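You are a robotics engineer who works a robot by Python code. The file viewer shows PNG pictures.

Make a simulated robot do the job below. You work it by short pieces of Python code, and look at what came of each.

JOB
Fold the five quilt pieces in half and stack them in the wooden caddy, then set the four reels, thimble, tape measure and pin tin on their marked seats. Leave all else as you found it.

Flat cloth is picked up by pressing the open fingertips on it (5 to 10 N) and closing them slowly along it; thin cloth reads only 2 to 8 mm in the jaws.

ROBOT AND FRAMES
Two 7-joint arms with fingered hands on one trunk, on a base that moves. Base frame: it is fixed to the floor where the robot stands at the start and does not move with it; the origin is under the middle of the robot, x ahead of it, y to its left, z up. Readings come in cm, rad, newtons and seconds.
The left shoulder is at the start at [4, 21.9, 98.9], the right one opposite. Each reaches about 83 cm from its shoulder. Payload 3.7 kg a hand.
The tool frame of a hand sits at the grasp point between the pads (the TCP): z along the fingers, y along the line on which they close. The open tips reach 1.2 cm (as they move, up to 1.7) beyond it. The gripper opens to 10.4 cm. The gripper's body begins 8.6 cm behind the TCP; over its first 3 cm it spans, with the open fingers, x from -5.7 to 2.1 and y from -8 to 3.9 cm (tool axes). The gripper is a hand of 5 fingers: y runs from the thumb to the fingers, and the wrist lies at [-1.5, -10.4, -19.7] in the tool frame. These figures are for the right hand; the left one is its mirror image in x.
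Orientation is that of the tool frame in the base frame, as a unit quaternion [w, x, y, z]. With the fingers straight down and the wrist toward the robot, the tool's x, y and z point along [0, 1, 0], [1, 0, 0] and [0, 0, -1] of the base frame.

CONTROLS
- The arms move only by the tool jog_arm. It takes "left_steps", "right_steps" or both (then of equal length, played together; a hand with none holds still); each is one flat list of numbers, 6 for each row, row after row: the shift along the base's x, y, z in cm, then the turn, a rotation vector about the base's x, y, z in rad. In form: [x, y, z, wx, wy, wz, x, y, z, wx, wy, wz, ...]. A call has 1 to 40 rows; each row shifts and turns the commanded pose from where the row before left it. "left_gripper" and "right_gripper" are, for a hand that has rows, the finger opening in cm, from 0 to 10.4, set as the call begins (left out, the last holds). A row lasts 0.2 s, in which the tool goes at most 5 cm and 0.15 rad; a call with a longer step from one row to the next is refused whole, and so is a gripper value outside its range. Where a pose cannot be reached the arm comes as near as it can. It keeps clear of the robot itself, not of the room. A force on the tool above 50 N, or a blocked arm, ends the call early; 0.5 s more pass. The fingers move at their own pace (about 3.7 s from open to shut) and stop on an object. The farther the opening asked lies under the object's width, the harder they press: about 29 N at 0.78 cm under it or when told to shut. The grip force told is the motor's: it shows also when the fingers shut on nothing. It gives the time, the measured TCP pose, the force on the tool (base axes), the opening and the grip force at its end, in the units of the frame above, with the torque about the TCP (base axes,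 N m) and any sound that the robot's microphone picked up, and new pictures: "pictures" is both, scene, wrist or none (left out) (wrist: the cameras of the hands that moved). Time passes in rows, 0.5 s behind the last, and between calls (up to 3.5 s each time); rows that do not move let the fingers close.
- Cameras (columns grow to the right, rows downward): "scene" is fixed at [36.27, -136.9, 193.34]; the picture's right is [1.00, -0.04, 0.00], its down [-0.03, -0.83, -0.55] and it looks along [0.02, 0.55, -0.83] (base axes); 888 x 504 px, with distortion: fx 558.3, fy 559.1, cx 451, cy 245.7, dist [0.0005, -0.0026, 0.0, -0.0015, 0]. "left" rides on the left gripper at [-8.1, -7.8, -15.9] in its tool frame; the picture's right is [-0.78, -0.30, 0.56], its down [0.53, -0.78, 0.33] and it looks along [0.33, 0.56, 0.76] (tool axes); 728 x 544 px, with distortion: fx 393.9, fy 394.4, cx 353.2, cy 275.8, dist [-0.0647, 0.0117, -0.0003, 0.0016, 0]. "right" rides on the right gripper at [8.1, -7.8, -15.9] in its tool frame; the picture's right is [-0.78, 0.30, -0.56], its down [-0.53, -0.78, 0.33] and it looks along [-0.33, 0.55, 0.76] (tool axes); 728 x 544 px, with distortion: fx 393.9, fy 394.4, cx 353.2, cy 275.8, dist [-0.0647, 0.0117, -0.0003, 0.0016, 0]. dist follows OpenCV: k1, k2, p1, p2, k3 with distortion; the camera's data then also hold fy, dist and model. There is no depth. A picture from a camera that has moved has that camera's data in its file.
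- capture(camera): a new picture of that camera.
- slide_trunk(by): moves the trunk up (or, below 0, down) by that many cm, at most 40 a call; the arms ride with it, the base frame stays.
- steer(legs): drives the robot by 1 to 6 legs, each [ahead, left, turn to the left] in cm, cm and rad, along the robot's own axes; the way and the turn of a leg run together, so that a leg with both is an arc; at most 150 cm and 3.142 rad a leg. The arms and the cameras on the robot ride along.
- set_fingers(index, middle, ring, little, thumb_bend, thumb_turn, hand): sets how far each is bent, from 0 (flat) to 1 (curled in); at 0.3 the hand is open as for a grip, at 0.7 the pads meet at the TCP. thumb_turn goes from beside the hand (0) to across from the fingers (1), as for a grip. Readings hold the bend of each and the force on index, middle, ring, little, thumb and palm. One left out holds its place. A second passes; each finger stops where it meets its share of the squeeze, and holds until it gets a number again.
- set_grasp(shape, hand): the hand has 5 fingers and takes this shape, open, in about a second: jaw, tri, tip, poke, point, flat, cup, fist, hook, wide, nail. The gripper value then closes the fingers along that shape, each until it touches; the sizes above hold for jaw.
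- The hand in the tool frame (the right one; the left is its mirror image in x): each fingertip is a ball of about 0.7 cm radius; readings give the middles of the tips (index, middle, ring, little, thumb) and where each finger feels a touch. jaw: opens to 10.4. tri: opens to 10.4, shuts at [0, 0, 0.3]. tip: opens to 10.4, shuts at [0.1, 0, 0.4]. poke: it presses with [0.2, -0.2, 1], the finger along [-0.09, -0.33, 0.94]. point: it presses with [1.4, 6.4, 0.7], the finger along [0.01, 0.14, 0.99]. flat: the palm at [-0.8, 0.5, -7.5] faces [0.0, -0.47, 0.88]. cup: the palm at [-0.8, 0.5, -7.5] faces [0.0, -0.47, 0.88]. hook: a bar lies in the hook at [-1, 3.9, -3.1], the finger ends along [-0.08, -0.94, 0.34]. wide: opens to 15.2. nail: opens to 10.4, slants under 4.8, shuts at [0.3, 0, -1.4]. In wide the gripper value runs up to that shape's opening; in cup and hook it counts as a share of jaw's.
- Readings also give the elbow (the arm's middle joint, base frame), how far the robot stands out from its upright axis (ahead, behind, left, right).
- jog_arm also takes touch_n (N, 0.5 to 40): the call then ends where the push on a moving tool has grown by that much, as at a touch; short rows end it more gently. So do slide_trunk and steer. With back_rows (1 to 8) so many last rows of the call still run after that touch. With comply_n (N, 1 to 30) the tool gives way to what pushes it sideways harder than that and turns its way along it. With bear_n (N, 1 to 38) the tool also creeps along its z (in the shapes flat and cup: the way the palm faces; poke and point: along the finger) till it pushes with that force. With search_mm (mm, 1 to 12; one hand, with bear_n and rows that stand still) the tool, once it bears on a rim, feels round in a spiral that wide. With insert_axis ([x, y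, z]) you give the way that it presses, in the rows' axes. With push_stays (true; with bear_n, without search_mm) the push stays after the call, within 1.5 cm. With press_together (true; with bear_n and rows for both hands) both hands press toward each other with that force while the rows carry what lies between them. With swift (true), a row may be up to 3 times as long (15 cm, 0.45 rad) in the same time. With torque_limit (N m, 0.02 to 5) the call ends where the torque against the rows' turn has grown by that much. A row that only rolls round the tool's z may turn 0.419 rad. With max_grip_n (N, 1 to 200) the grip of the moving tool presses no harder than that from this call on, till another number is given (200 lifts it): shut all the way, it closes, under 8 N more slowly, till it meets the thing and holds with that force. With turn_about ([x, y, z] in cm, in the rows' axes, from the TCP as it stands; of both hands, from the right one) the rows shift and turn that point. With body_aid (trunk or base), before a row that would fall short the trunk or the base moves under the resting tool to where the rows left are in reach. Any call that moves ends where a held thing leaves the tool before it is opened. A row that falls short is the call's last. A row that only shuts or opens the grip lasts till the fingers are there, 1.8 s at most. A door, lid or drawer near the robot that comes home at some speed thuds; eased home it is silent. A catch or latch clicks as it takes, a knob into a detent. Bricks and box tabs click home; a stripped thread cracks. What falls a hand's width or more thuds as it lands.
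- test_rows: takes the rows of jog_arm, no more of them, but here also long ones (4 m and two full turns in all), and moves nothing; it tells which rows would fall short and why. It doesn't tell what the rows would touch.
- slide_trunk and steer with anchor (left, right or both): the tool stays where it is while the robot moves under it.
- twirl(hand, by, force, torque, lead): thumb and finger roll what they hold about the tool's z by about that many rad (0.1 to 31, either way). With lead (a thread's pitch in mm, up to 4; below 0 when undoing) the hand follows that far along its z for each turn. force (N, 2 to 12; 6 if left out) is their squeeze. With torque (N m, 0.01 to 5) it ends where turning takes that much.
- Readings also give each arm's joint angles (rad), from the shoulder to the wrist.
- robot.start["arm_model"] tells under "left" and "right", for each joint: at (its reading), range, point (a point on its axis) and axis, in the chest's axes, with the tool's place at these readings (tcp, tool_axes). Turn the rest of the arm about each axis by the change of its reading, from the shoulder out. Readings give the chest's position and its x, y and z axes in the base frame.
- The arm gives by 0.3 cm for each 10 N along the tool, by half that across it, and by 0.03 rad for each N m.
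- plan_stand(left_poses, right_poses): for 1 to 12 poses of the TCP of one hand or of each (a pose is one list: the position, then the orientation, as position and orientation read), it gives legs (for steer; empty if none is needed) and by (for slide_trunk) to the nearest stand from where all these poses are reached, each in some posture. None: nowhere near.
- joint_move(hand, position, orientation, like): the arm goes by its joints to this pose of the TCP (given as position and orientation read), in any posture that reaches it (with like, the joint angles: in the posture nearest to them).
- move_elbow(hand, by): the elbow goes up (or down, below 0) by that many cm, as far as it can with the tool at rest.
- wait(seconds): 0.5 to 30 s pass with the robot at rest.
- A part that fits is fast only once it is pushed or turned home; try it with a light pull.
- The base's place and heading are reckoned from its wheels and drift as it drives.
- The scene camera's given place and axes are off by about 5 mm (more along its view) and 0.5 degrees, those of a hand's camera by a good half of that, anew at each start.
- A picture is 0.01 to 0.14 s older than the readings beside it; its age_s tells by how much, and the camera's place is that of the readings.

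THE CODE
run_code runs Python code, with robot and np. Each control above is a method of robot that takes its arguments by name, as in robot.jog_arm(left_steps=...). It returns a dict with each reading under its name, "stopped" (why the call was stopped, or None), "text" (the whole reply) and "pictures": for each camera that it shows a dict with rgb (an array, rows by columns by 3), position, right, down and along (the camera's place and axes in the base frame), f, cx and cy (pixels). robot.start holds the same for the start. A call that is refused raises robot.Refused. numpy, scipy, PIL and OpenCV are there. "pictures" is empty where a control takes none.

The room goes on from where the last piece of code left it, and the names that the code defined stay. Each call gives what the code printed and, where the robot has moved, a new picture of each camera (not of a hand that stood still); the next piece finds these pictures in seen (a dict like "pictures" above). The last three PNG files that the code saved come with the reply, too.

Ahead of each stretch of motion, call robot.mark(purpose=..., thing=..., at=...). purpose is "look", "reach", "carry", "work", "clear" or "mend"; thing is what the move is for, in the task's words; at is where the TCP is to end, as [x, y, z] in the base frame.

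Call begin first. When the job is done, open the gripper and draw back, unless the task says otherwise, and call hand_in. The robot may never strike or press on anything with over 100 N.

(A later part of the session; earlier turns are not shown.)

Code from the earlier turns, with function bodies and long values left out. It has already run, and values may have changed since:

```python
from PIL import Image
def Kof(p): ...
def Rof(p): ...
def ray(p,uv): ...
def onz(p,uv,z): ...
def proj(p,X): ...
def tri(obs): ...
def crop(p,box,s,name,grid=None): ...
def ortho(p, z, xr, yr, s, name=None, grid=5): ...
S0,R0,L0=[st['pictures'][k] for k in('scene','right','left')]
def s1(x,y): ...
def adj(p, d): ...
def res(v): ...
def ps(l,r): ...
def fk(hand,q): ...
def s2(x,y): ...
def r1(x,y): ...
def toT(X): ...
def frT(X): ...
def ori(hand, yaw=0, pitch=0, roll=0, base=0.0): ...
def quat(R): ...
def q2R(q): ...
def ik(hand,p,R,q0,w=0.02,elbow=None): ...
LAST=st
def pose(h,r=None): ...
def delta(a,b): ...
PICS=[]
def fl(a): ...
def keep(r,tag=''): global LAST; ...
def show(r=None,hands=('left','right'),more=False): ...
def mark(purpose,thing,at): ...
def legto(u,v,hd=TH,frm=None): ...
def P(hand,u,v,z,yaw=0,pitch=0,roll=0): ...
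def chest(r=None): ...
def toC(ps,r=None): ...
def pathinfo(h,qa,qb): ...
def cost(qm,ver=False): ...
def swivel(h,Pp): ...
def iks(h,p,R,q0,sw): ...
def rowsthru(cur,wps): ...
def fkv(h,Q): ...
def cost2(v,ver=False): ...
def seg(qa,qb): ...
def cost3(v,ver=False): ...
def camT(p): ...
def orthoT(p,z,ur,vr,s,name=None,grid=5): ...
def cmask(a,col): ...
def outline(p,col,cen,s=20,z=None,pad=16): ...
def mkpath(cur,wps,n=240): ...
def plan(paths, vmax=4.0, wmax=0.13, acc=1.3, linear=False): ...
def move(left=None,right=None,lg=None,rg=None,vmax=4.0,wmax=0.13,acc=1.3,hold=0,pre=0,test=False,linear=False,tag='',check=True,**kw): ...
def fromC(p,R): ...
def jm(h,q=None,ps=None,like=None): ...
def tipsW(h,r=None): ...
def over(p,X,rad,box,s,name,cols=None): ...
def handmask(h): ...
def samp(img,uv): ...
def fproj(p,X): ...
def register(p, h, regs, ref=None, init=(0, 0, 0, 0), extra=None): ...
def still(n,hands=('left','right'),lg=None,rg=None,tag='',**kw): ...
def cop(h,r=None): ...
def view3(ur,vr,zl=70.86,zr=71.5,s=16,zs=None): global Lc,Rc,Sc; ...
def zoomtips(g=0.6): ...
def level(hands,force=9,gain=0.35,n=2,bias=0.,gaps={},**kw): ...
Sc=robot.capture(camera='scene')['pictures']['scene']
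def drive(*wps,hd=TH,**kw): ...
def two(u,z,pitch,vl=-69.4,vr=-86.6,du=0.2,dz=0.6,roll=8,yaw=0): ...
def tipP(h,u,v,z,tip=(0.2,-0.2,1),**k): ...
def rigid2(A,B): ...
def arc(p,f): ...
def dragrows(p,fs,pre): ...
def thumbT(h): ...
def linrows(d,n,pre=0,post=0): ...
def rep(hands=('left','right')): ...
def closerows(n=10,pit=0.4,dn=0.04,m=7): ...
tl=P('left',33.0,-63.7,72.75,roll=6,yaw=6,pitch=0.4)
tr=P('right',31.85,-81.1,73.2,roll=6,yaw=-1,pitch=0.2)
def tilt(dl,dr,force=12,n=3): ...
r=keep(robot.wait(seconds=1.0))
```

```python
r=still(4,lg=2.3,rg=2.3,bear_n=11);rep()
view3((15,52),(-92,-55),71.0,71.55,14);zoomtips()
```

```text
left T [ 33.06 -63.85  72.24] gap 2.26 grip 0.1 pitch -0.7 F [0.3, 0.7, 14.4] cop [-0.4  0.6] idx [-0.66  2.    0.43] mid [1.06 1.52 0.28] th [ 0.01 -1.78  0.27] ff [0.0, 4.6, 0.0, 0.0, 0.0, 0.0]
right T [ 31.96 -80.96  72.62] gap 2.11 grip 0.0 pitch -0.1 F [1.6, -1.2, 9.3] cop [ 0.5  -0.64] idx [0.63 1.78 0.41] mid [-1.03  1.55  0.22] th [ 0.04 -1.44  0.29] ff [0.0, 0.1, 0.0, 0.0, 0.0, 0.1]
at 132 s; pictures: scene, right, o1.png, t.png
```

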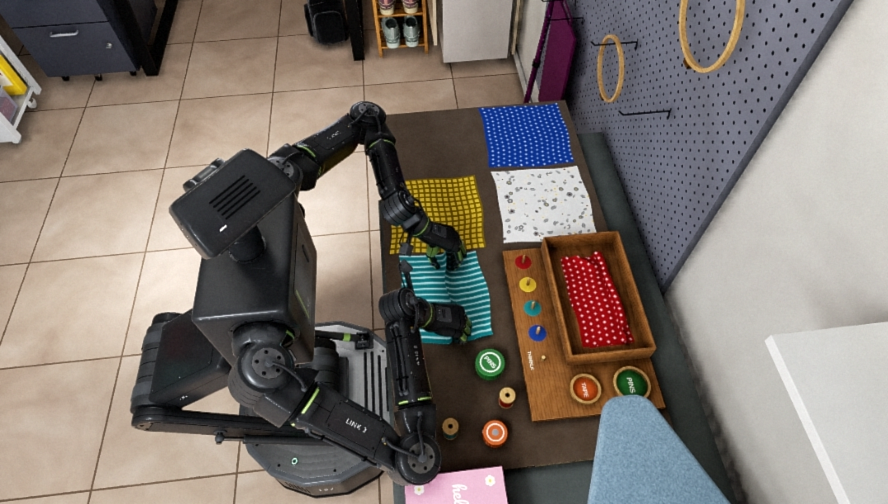

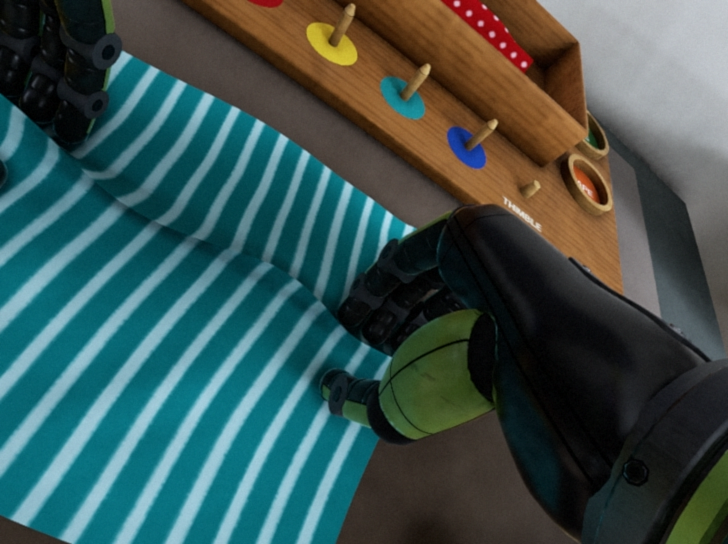

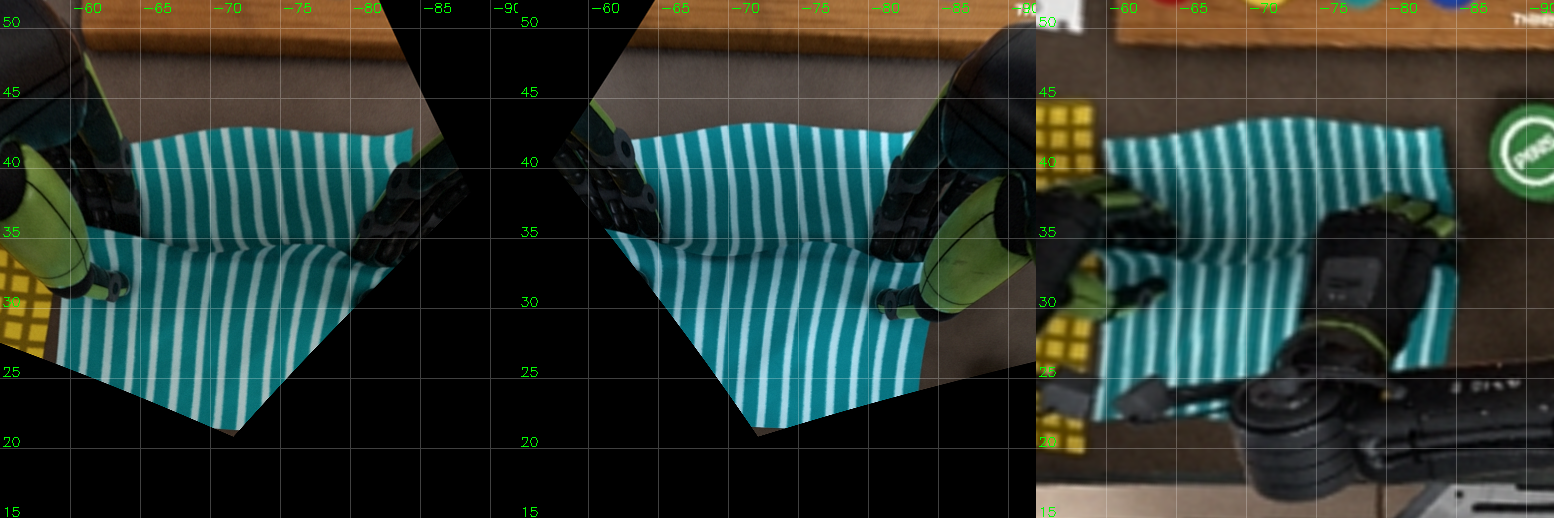

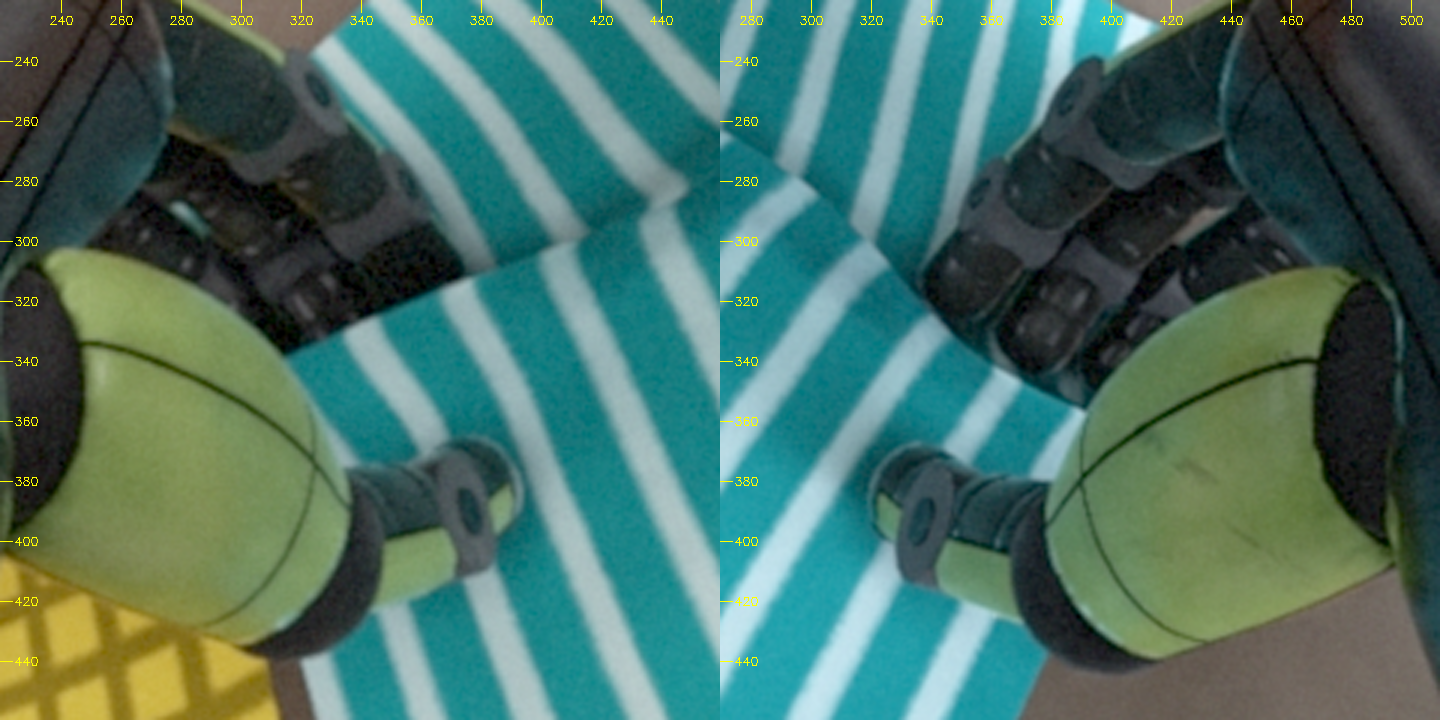

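```python
r=keep(robot.jog_arm(left_steps=closerows(7,0.1,0.02,5),right_steps=closerows(7,0.1,0.02,5),left_gripper=0,right_gripper=0,bear_n=8,max_grip_n=12));print(r['stopped']);rep()
view3((15,52),(-92,-55),71.0,71.55,14);zoomtips()
```

```text
None
left T [ 32.89 -63.85  72.39] gap 2.34 grip 0.1 pitch -0.2 F [-2.3, -0.3, 6.7] cop [1.97 0.81] idx [-0.55  1.99  0.44] mid [1.1  1.99 0.53] th [ 0.08 -2.11  0.26] ff [0.0, 5.5, 0.0, 0.0, 0.2, 0.0]
right T [ 31.82 -80.9   72.63] gap 0.31 grip 12.0 pitch 0.0 F [-1.1, 1.6, 6.4] cop [-0.67 -1.35] idx [ 0.5  -0.05  0.31] mid [-1.1   1.26  0.23] th [-0.1  -0.75  0.14] ff [0.0, 0.0, 0.0, 0.1, 0.1, 0.1]
at 135 s; pictures: scene, right, o1.png, t.png
```

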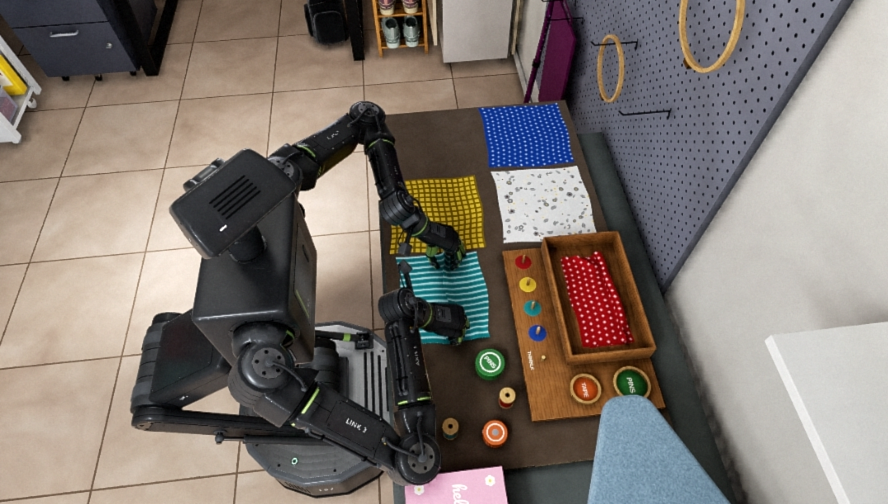

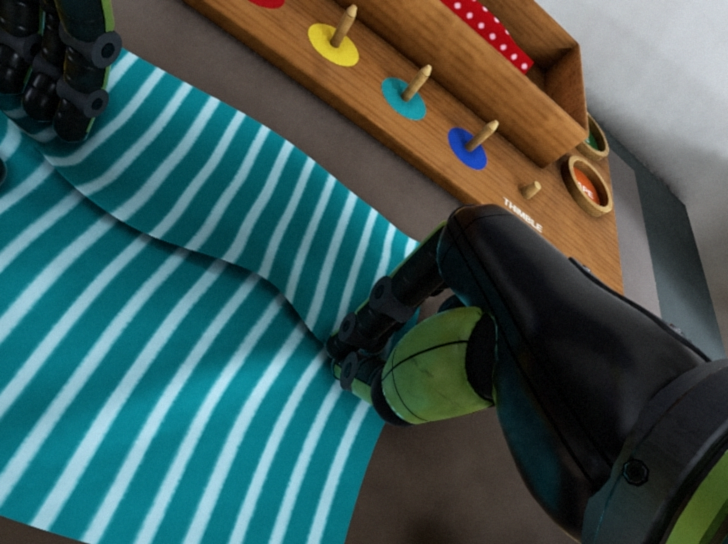

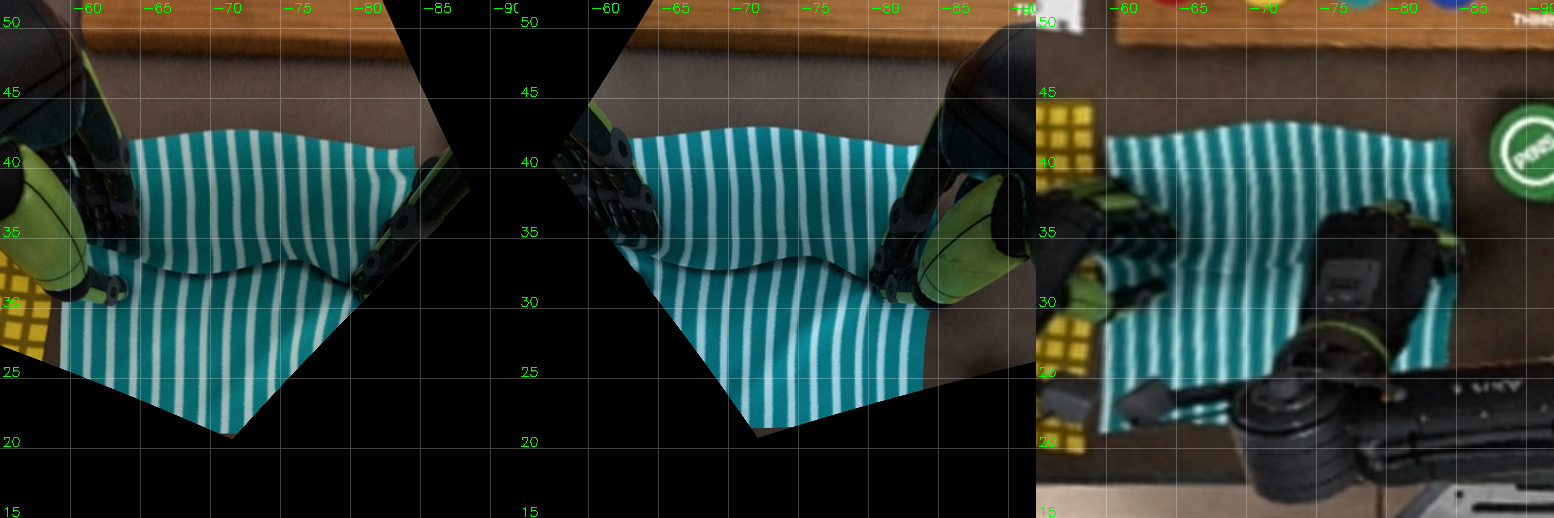

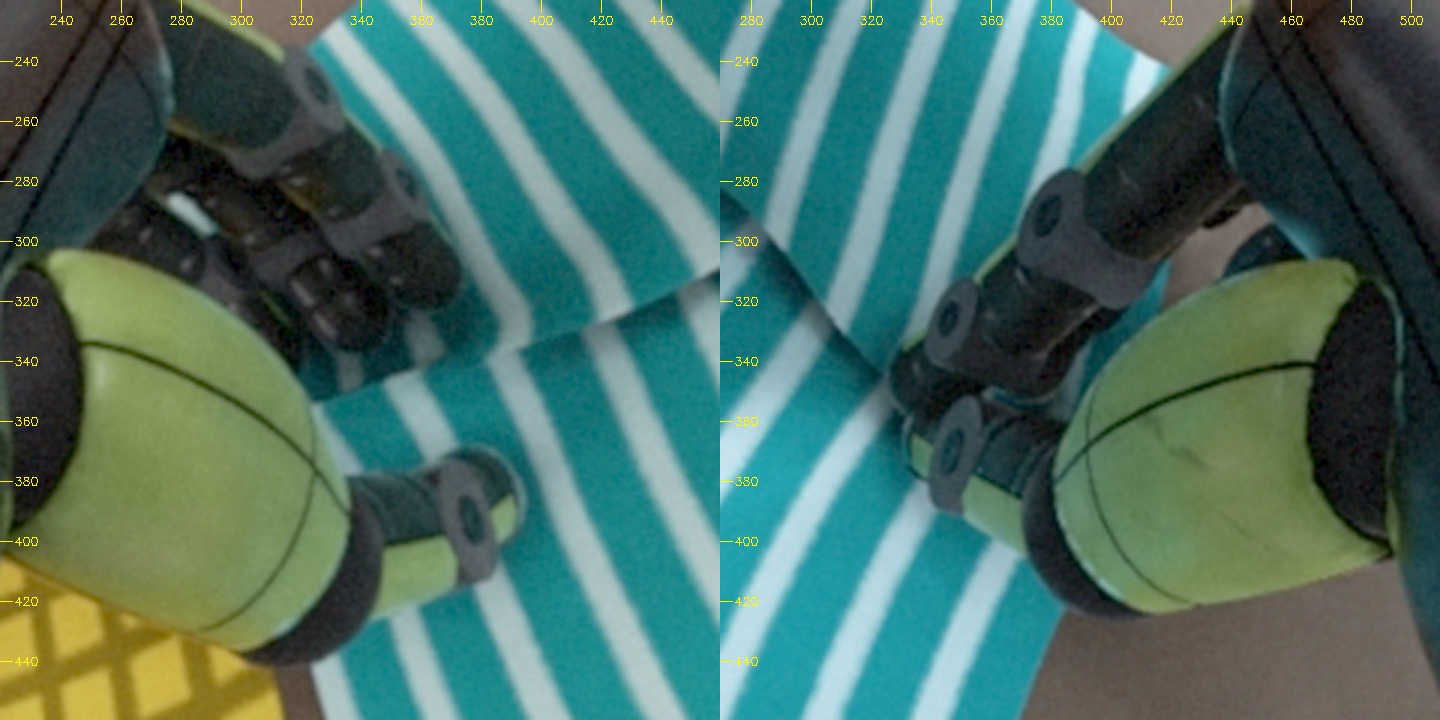

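```python
r=keep(robot.jog_arm(left_steps=closerows(6,0.25,0.02,4),left_gripper=0,bear_n=8,max_grip_n=14));print(r['stopped']);rep()
view3((15,52),(-92,-55),71.0,71.55,14);zoomtips()
```

```text
None
left T [ 32.94 -63.84  72.29] gap 2.42 grip 0.0 pitch 0.7 F [-0.3, -1.5, 6.4] cop [1.56 1.27] idx [-0.55  1.99  0.44] mid [1.05 1.89 0.45] th [-0.01 -1.84  0.36] ff [0.0, 4.6, 0.0, 0.0, 0.0, 0.0]
right T [ 31.87 -80.9   72.62] gap 0.16 grip 11.7 pitch 0.2 F [0.2, 1.2, 6.2] cop [ 0.21 -1.06] idx [ 0.61 -0.01  0.26] mid [-1.05  1.05  0.24] th [-0.17 -0.71  0.22] ff [0.0, 0.0, 0.0, 0.0, 0.1, 0.0]
at 136 s; pictures: scene, o1.png, t.png
```

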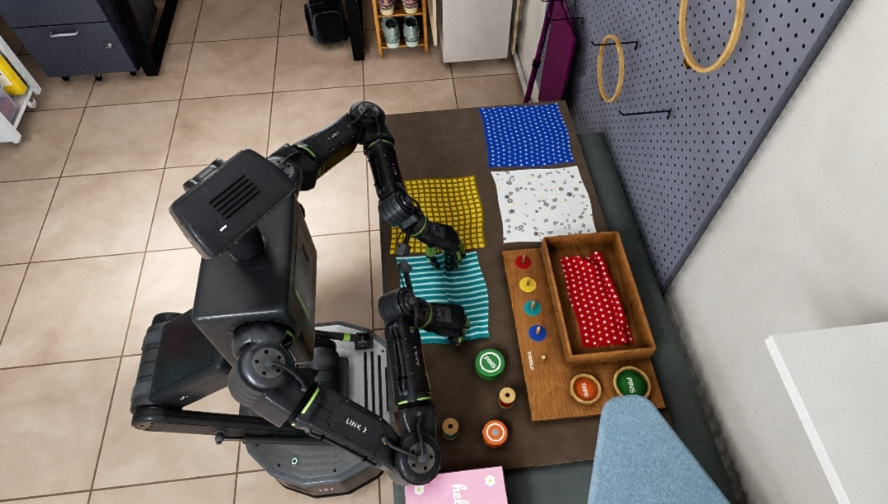

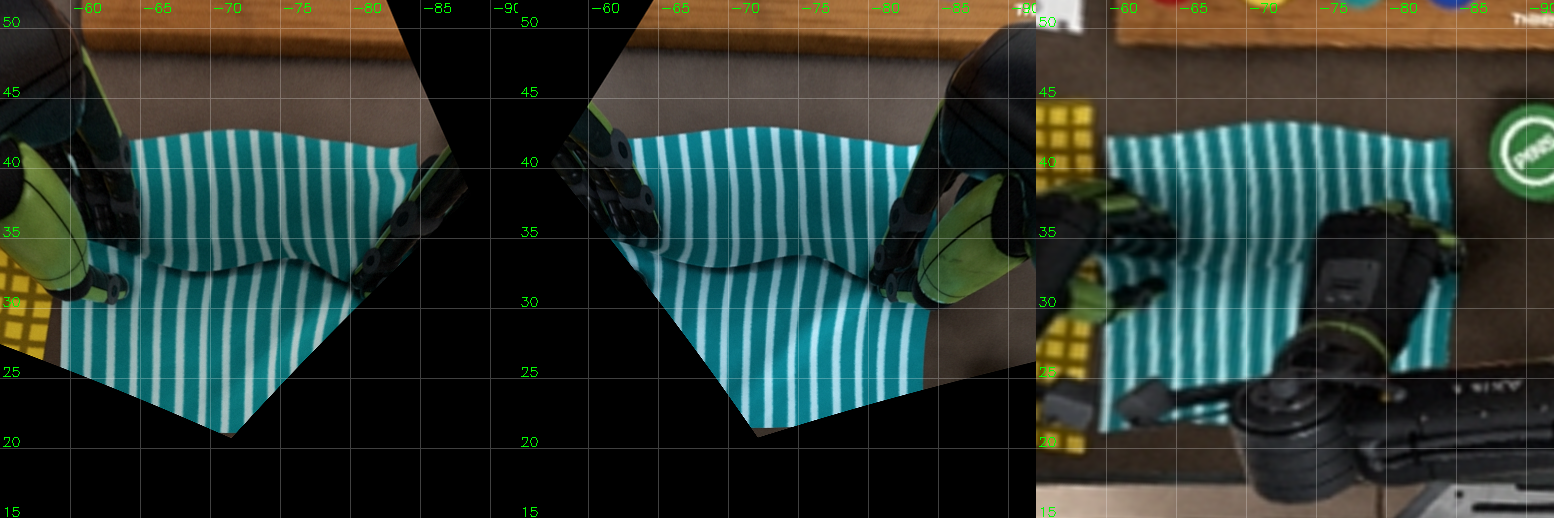

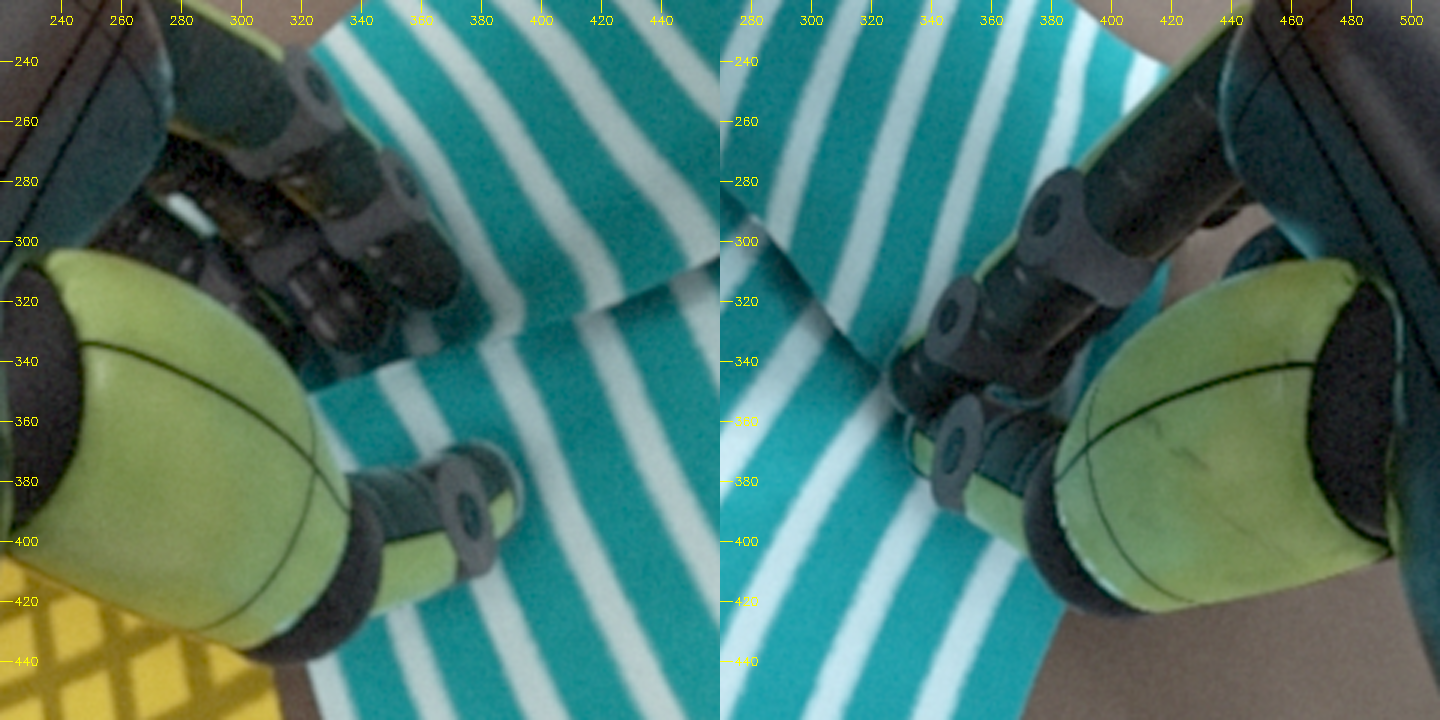

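```python
r=keep(robot.jog_arm(left_steps=linrows([0,0,0.25],1,0,6),left_gripper=0,max_grip_n=12));print(r['stopped']);rep()
view3((15,52),(-92,-55),71.0,71.55,14);zoomtips()
```

```text
None
left T [ 32.92 -63.74  72.32] gap 2.46 grip 0.1 pitch 0.5 F [0.6, -1.2, 2.5] cop [1.12 2.9 ] idx [-0.55  1.99  0.44] mid [1.05 1.89 0.45] th [ 0.07 -1.87  0.23] ff [0.0, 2.0, 0.0, 0.1, 0.1, 0.1]
right T [ 31.89 -80.89  72.62] gap 0.16 grip 11.7 pitch 0.2 F [0.2, 1.5, 6.4] cop [ 0.22 -0.77] idx [ 0.61 -0.01  0.26] mid [-1.05  1.05  0.24] th [-0.17 -0.71  0.22] ff [0.0, 0.1, 0.0, 0.1, 0.1, 0.0]
at 138 s; pictures: scene, o1.png, t.png
```

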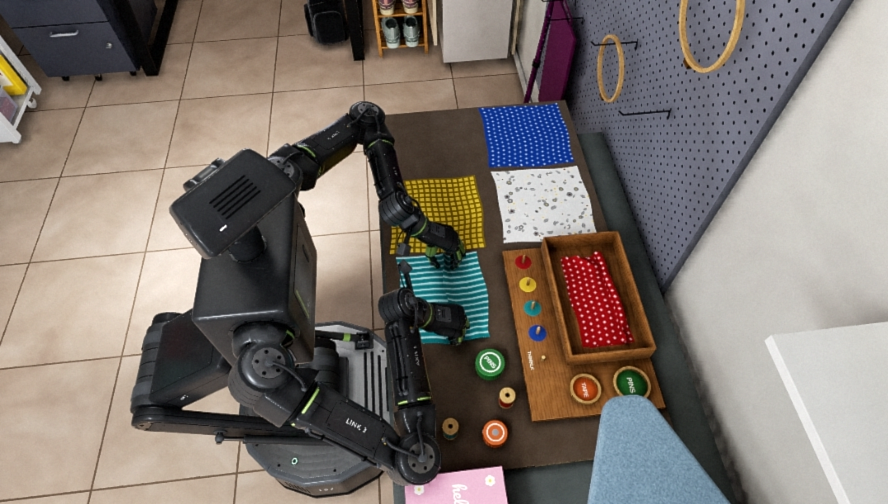

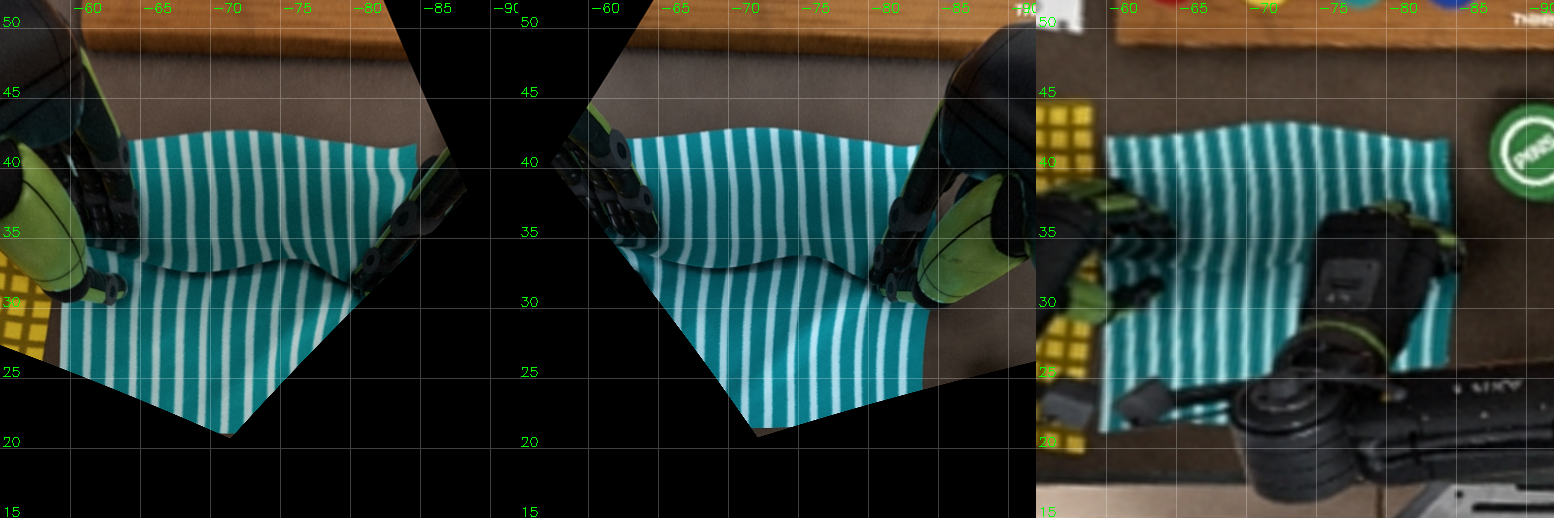

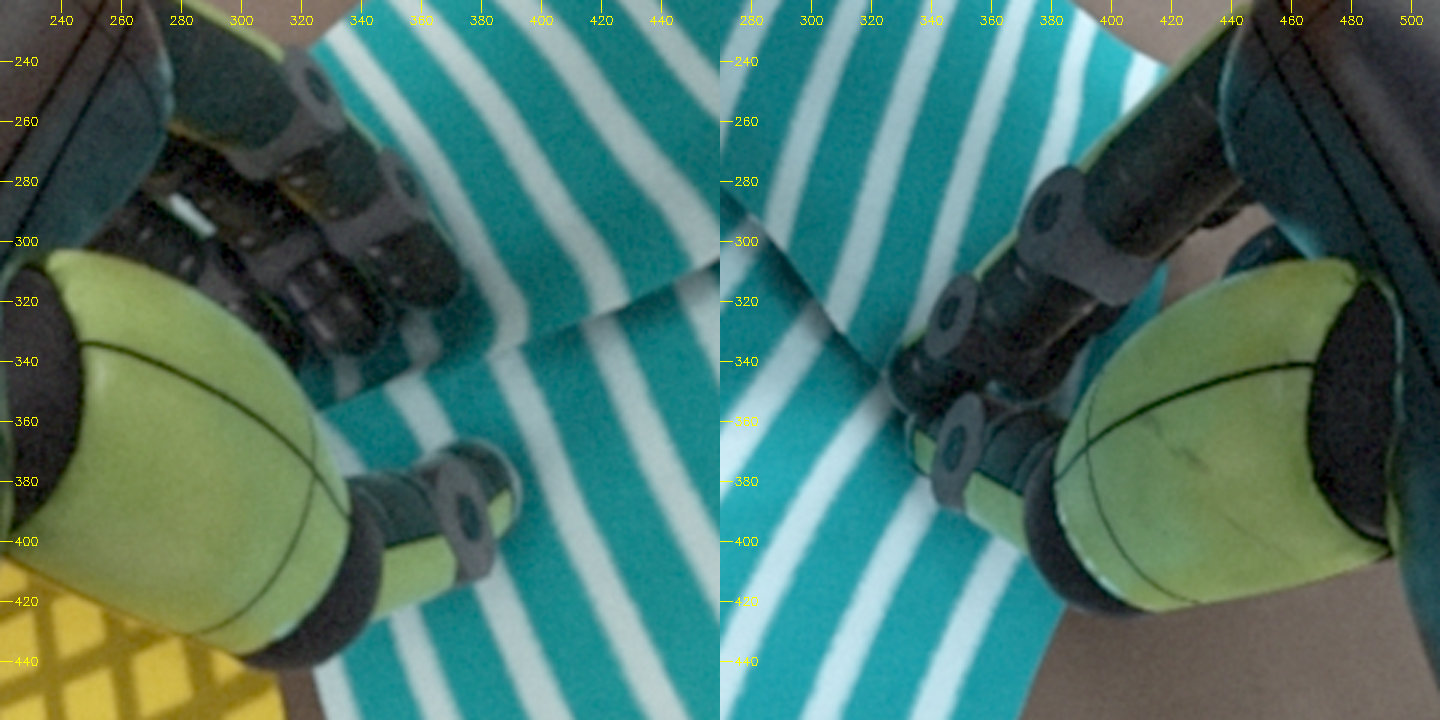

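```python
r=keep(robot.jog_arm(left_steps=linrows([0,0,0.0],1,0,2),left_gripper=0.3,max_grip_n=200));print(r['stopped']);rep(('left',))
view3((15,52),(-92,-55),71.0,71.55,14);zoomtips()
```

```text
None
left T [ 32.87 -63.73  72.31] gap 2.34 grip 0.0 pitch 0.3 F [0.2, -0.3, 3.6] cop [-1.66  1.06] idx [-0.55  1.99  0.44] mid [1.05 1.89 0.45] th [-0.01 -2.09  0.31] ff [0.0, 0.6, 0.0, 0.1, 0.1, 0.0]
at 144 s; pictures: scene, o1.png, t.png
```

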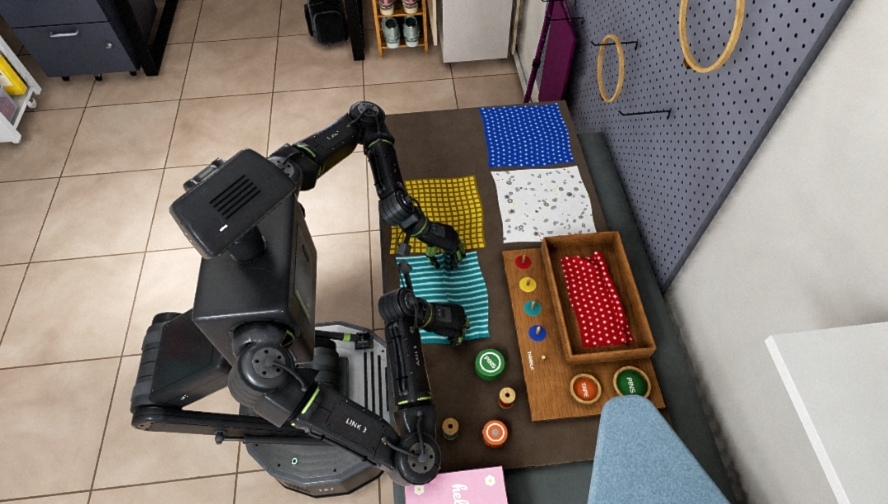

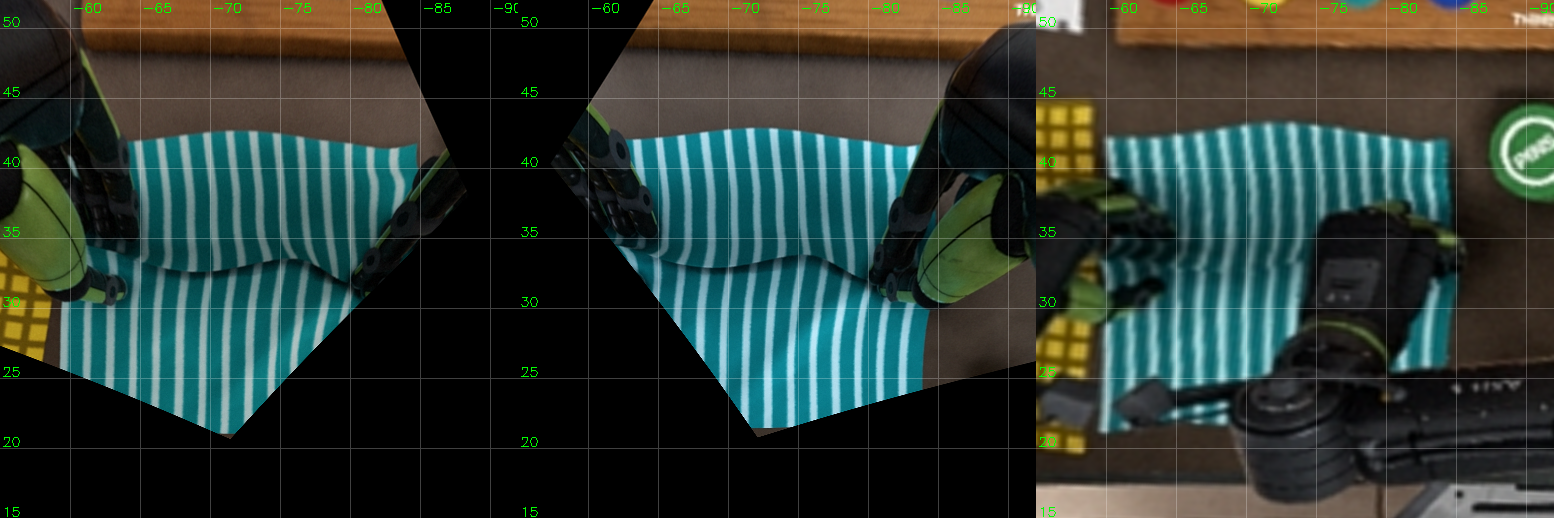

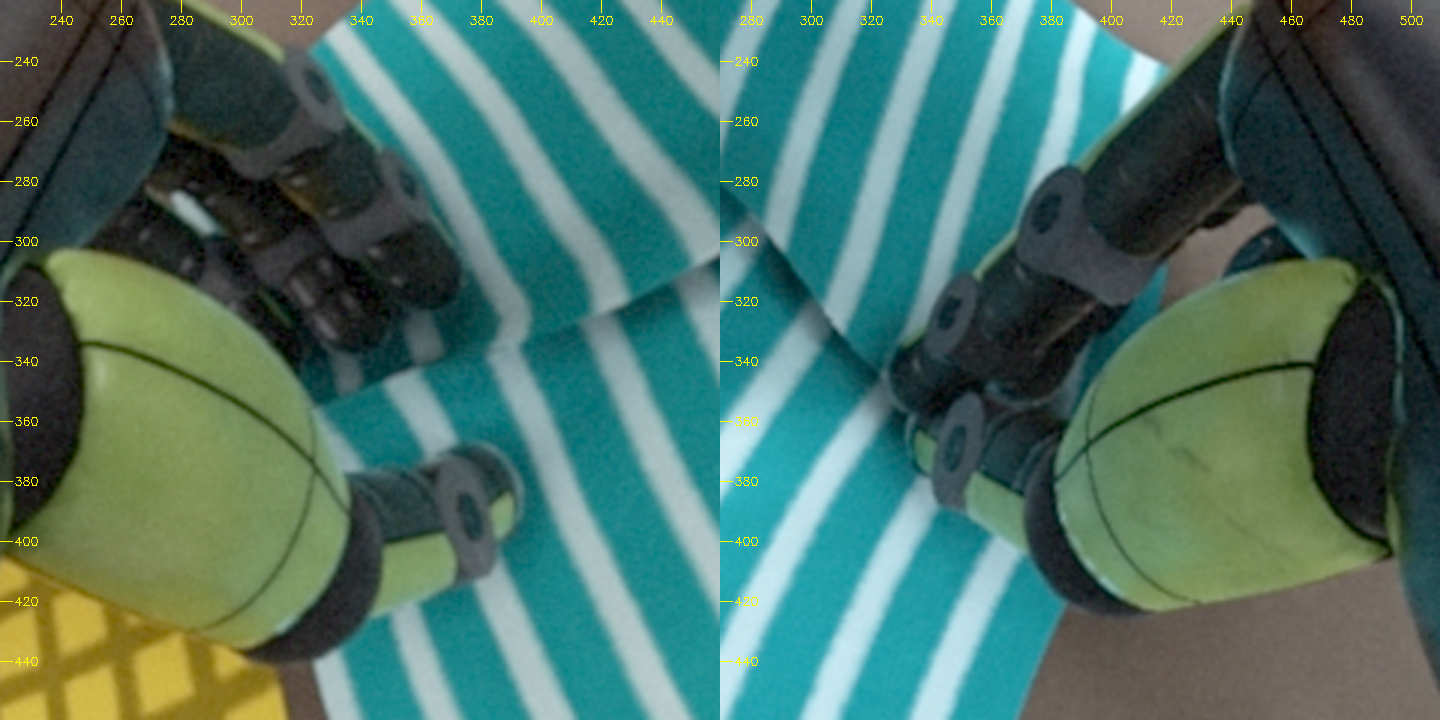

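```python
print(r['text'])
```

```text
clock: 144.0
left_position: [37.37, -61.2, 72.31]
left_orientation: [0.04, 0.718, 0.694, -0.03]
left_contact_force: [0.2, -0.3, 3.6]
left_mean force: [0.54, -0.46, 3.36]
left_torque: [0.03, 0.06, -0.01]
left_finger_gap: 2.34
left_finger_force: 0.0
left_shape: jaw
left_bend: [0.61, 0.61, 0.61, 0.61, 0.61, 1.0]
left_finger forces: [0.0, 0.6, 0.0, 0.1, 0.1, 0.0]
left_fingertips: [[-0.55, 1.99, 0.44], [1.05, 1.89, 0.45], [2.73, 1.95, -0.04], [4.35, 2.08, -1.19], [-0.01, -2.09, 0.31]]
left_touch: [-, [1.51, 1.75, 1.21], -, -, -]
left_joint angles: [1.19, 0.942, -1.456, 2.375, 0.648, -1.367, 1.419]
left_elbow: [18.81, -29.29, 91.5]
right_position: [37.63, -78.39, 72.61]
right_orientation: [-0.037, 0.685, 0.726, 0.036]
right_contact_force: [0.0, 1.7, 6.4]
right_mean force: [-0.04, 1.59, 6.48]
right_torque: [-0.07, -0.02, 0.0]
right_finger_gap: 0.12
right_finger_force: 12.0
right_shape: jaw
right_bend: [0.71, 0.69, 0.71, 0.71, 0.69, 1.0]
right_finger forces: [0.0, 0.1, 0.0, 0.0, 0.0, 0.0]
right_fingertips: [[0.61, -0.01, 0.26], [-1.05, 1.08, 0.21], [-2.86, 0.16, -0.01], [-4.4, 0.43, -1.17], [-0.17, -0.71, 0.22]]
right_joint angles: [1.054, 0.518, -1.325, 2.276, 0.543, -1.744, 1.539]
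right_elbow: [29.49, -111.1, 85.2]
left joints allow a turn about the tool's z of: [4.189, -1.571]
the right forearm leant on something, up to 9 N
trunk travel left (down, up): [-22.5, 24.6]
robot x, y, heading: [-1.67, -76.79, 0.054]
stands out: [46.0, 43.0, 53.0, 42.0]
chest position: [-1.51, -76.73, 98.77]
chest axes: [[0.9985, 0.0553, 0.0006], [-0.0553, 0.9985, -0.0013], [-0.0007, 0.0013, 1.0]]
at 144 s; pictures: none, as the robot has not moved
```

```python
import re
KNOWN=('clock','left_','right_','trunk travel','robot x','stands out','chest ','left joints allow','right joints allow')
def keep(r,tag=''):
    global LAST
    if 'left_position' in r and 'right_position' in r: LAST=r
    else: LAST={**LAST,**r}
    for k,p in r.get('pictures',{}).items(): PICS.append((tag,k,p))
    for l in r['text'].split('\n'):
        if l.strip() and not l.startswith(KNOWN): print('  !!',l[:250])
    return r
mark('mend','teal quilt piece',pose('right')[0])
r=keep(robot.move_elbow(hand='right',by=9));print(r['right_elbow'],r['right_joint angles']);rep()
r=keep(robot.jog_arm(left_steps=linrows([0,0,0.3],1,0,4),left_gripper=0,max_grip_n=12));rep(('left',))
view3((15,52),(-92,-55),71.0,71.55,14);zoomtips()
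a=crop(S0,(380,400,540,504),4,'t2.png',20);b=crop(Sc,(380,400,540,504),4,'t2.png',20);Image.fromarray(np.hstack([a,b])).save('t2.png')
```

```text
!! the right forearm leant on something, up to 9 N
[32.39, -111.5, 94.19] [1.415, 0.538, -1.682, 2.278, 0.691, -1.548, 1.813]
left T [ 32.94 -63.75  72.32] gap 2.34 grip 0.0 pitch 0.5 F [0.3, 0.0, 3.8] cop [1.86 1.45] idx [-0.55  1.99  0.44] mid [1.14 1.78 0.36] th [-0.15 -1.97  0.25] ff [0.1, 2.4, 0.0, 0.0, 0.0, 0.0]
right T [ 31.88 -80.81  72.65] gap 0.12 grip 12.0 pitch 0.2 F [-0.7, 2.6, 9.3] cop [-0.33 -1.28] idx [ 0.61 -0.01  0.26] mid [-1.05  1.08  0.21] th [-0.17 -0.71  0.22] ff [0.0, 0.0, 0.0, 0.0, 0.0, 0.1]
left T [ 32.93 -63.81  72.38] gap 2.34 grip 0.2 pitch 0.3 F [-0.3, 0.0, 0.0] cop - idx [-0.55  1.99  0.44] mid [1.09 1.92 0.42] th [-0.04 -1.94  0.28] ff [0.0, 0.0, 0.0, 0.1, 0.0, 0.0]
at 149 s; pictures: scene, o1.png, t.png, t2.png
```

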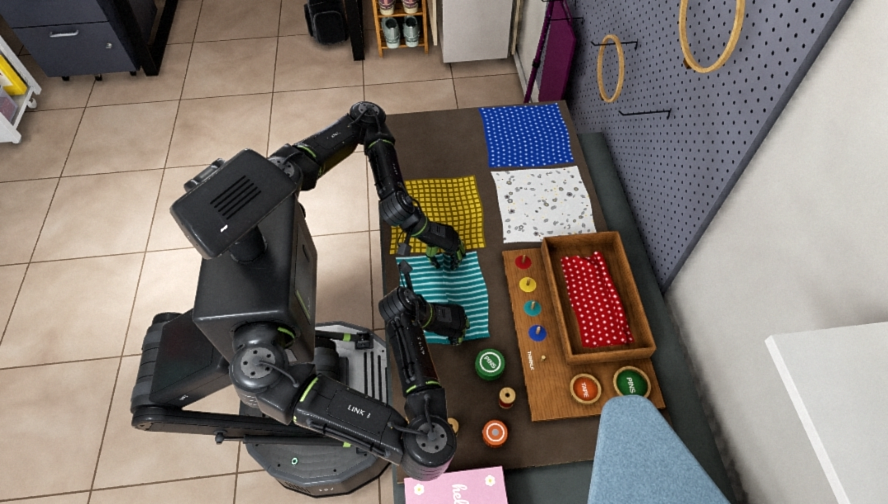

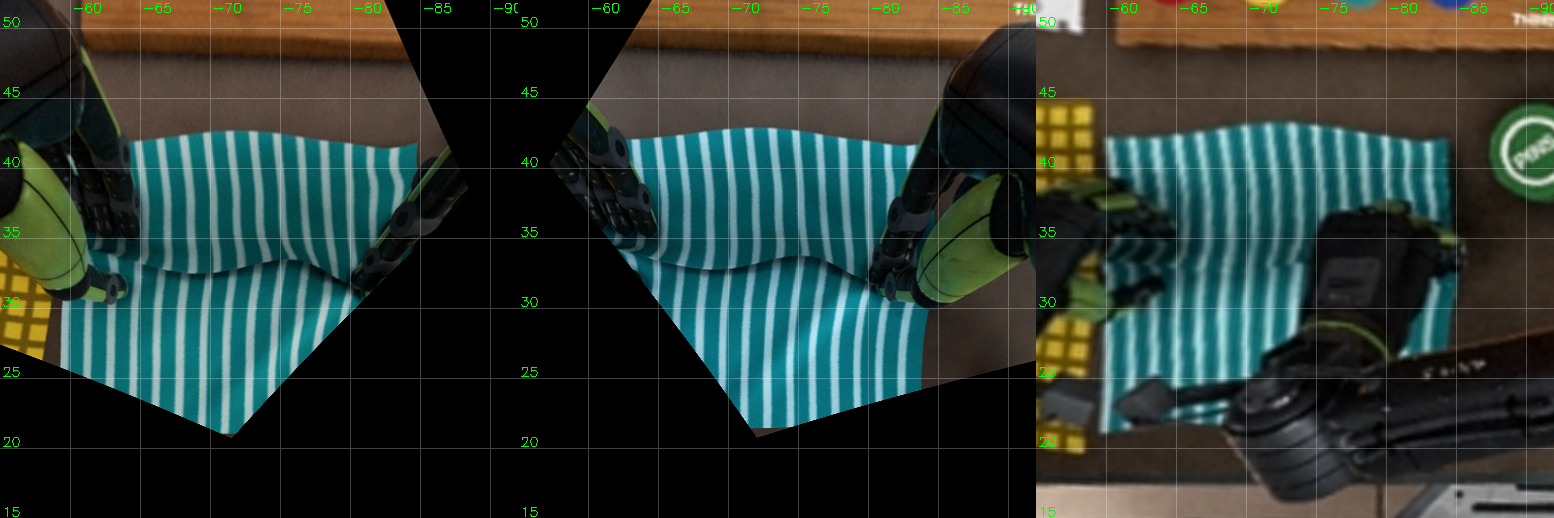

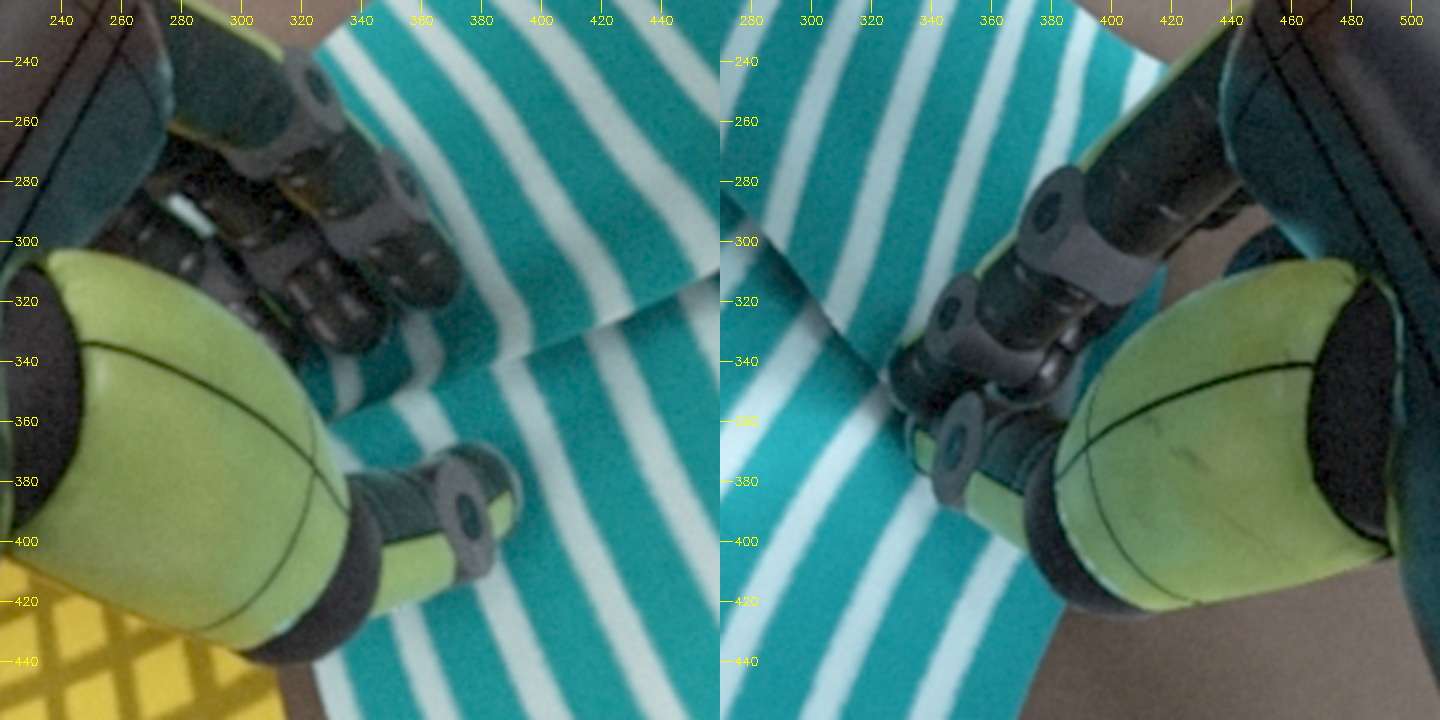

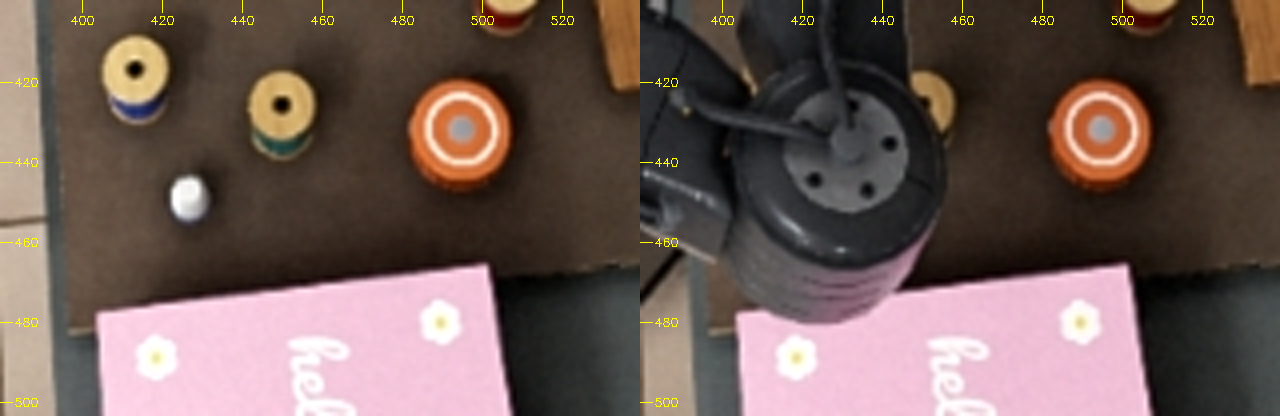

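```python
r=keep(robot.jog_arm(left_steps=[0.]*6,left_gripper=3.0));rep(('left',));print(r['clock'],r['left_bend'])
if r['left_finger_gap']>2.7:
    r=keep(robot.jog_arm(left_steps=linrows([0,0,-0.12],1,0,1),left_gripper=0));rep(('left',));print(r['clock'],r['left_bend'])
view3((15,52),(-92,-55),71.0,71.55,14);zoomtips()
```

```text
left T [ 32.93 -63.82  72.38] gap 2.92 grip 0.1 pitch 0.3 F [-0.1, -0.2, -0.1] cop - idx [-0.53  2.21  0.33] mid [1.09 2.23 0.34] th [ 0.06 -2.28  0.33] ff [0.1, 0.0, 0.0, 0.0, 0.1, 0.0]
151.1 [0.59, 0.58, 0.59, 0.58, 0.59, 1.0]
left T [ 33.01 -63.82  72.35] gap 1.09 grip 0.1 pitch 0.4 F [0.5, -0.3, 2.4] cop [4.42 1.08] idx [-0.57  1.26  0.38] mid [1.07 1.05 0.43] th [-0.02 -1.36  0.28] ff [0.1, 1.3, 0.0, 0.0, 0.0, 0.1]
152.0 [0.66, 0.67, 0.65, 0.66, 0.65, 1.0]
at 153 s; pictures: scene, left, o1.png, t.png
```

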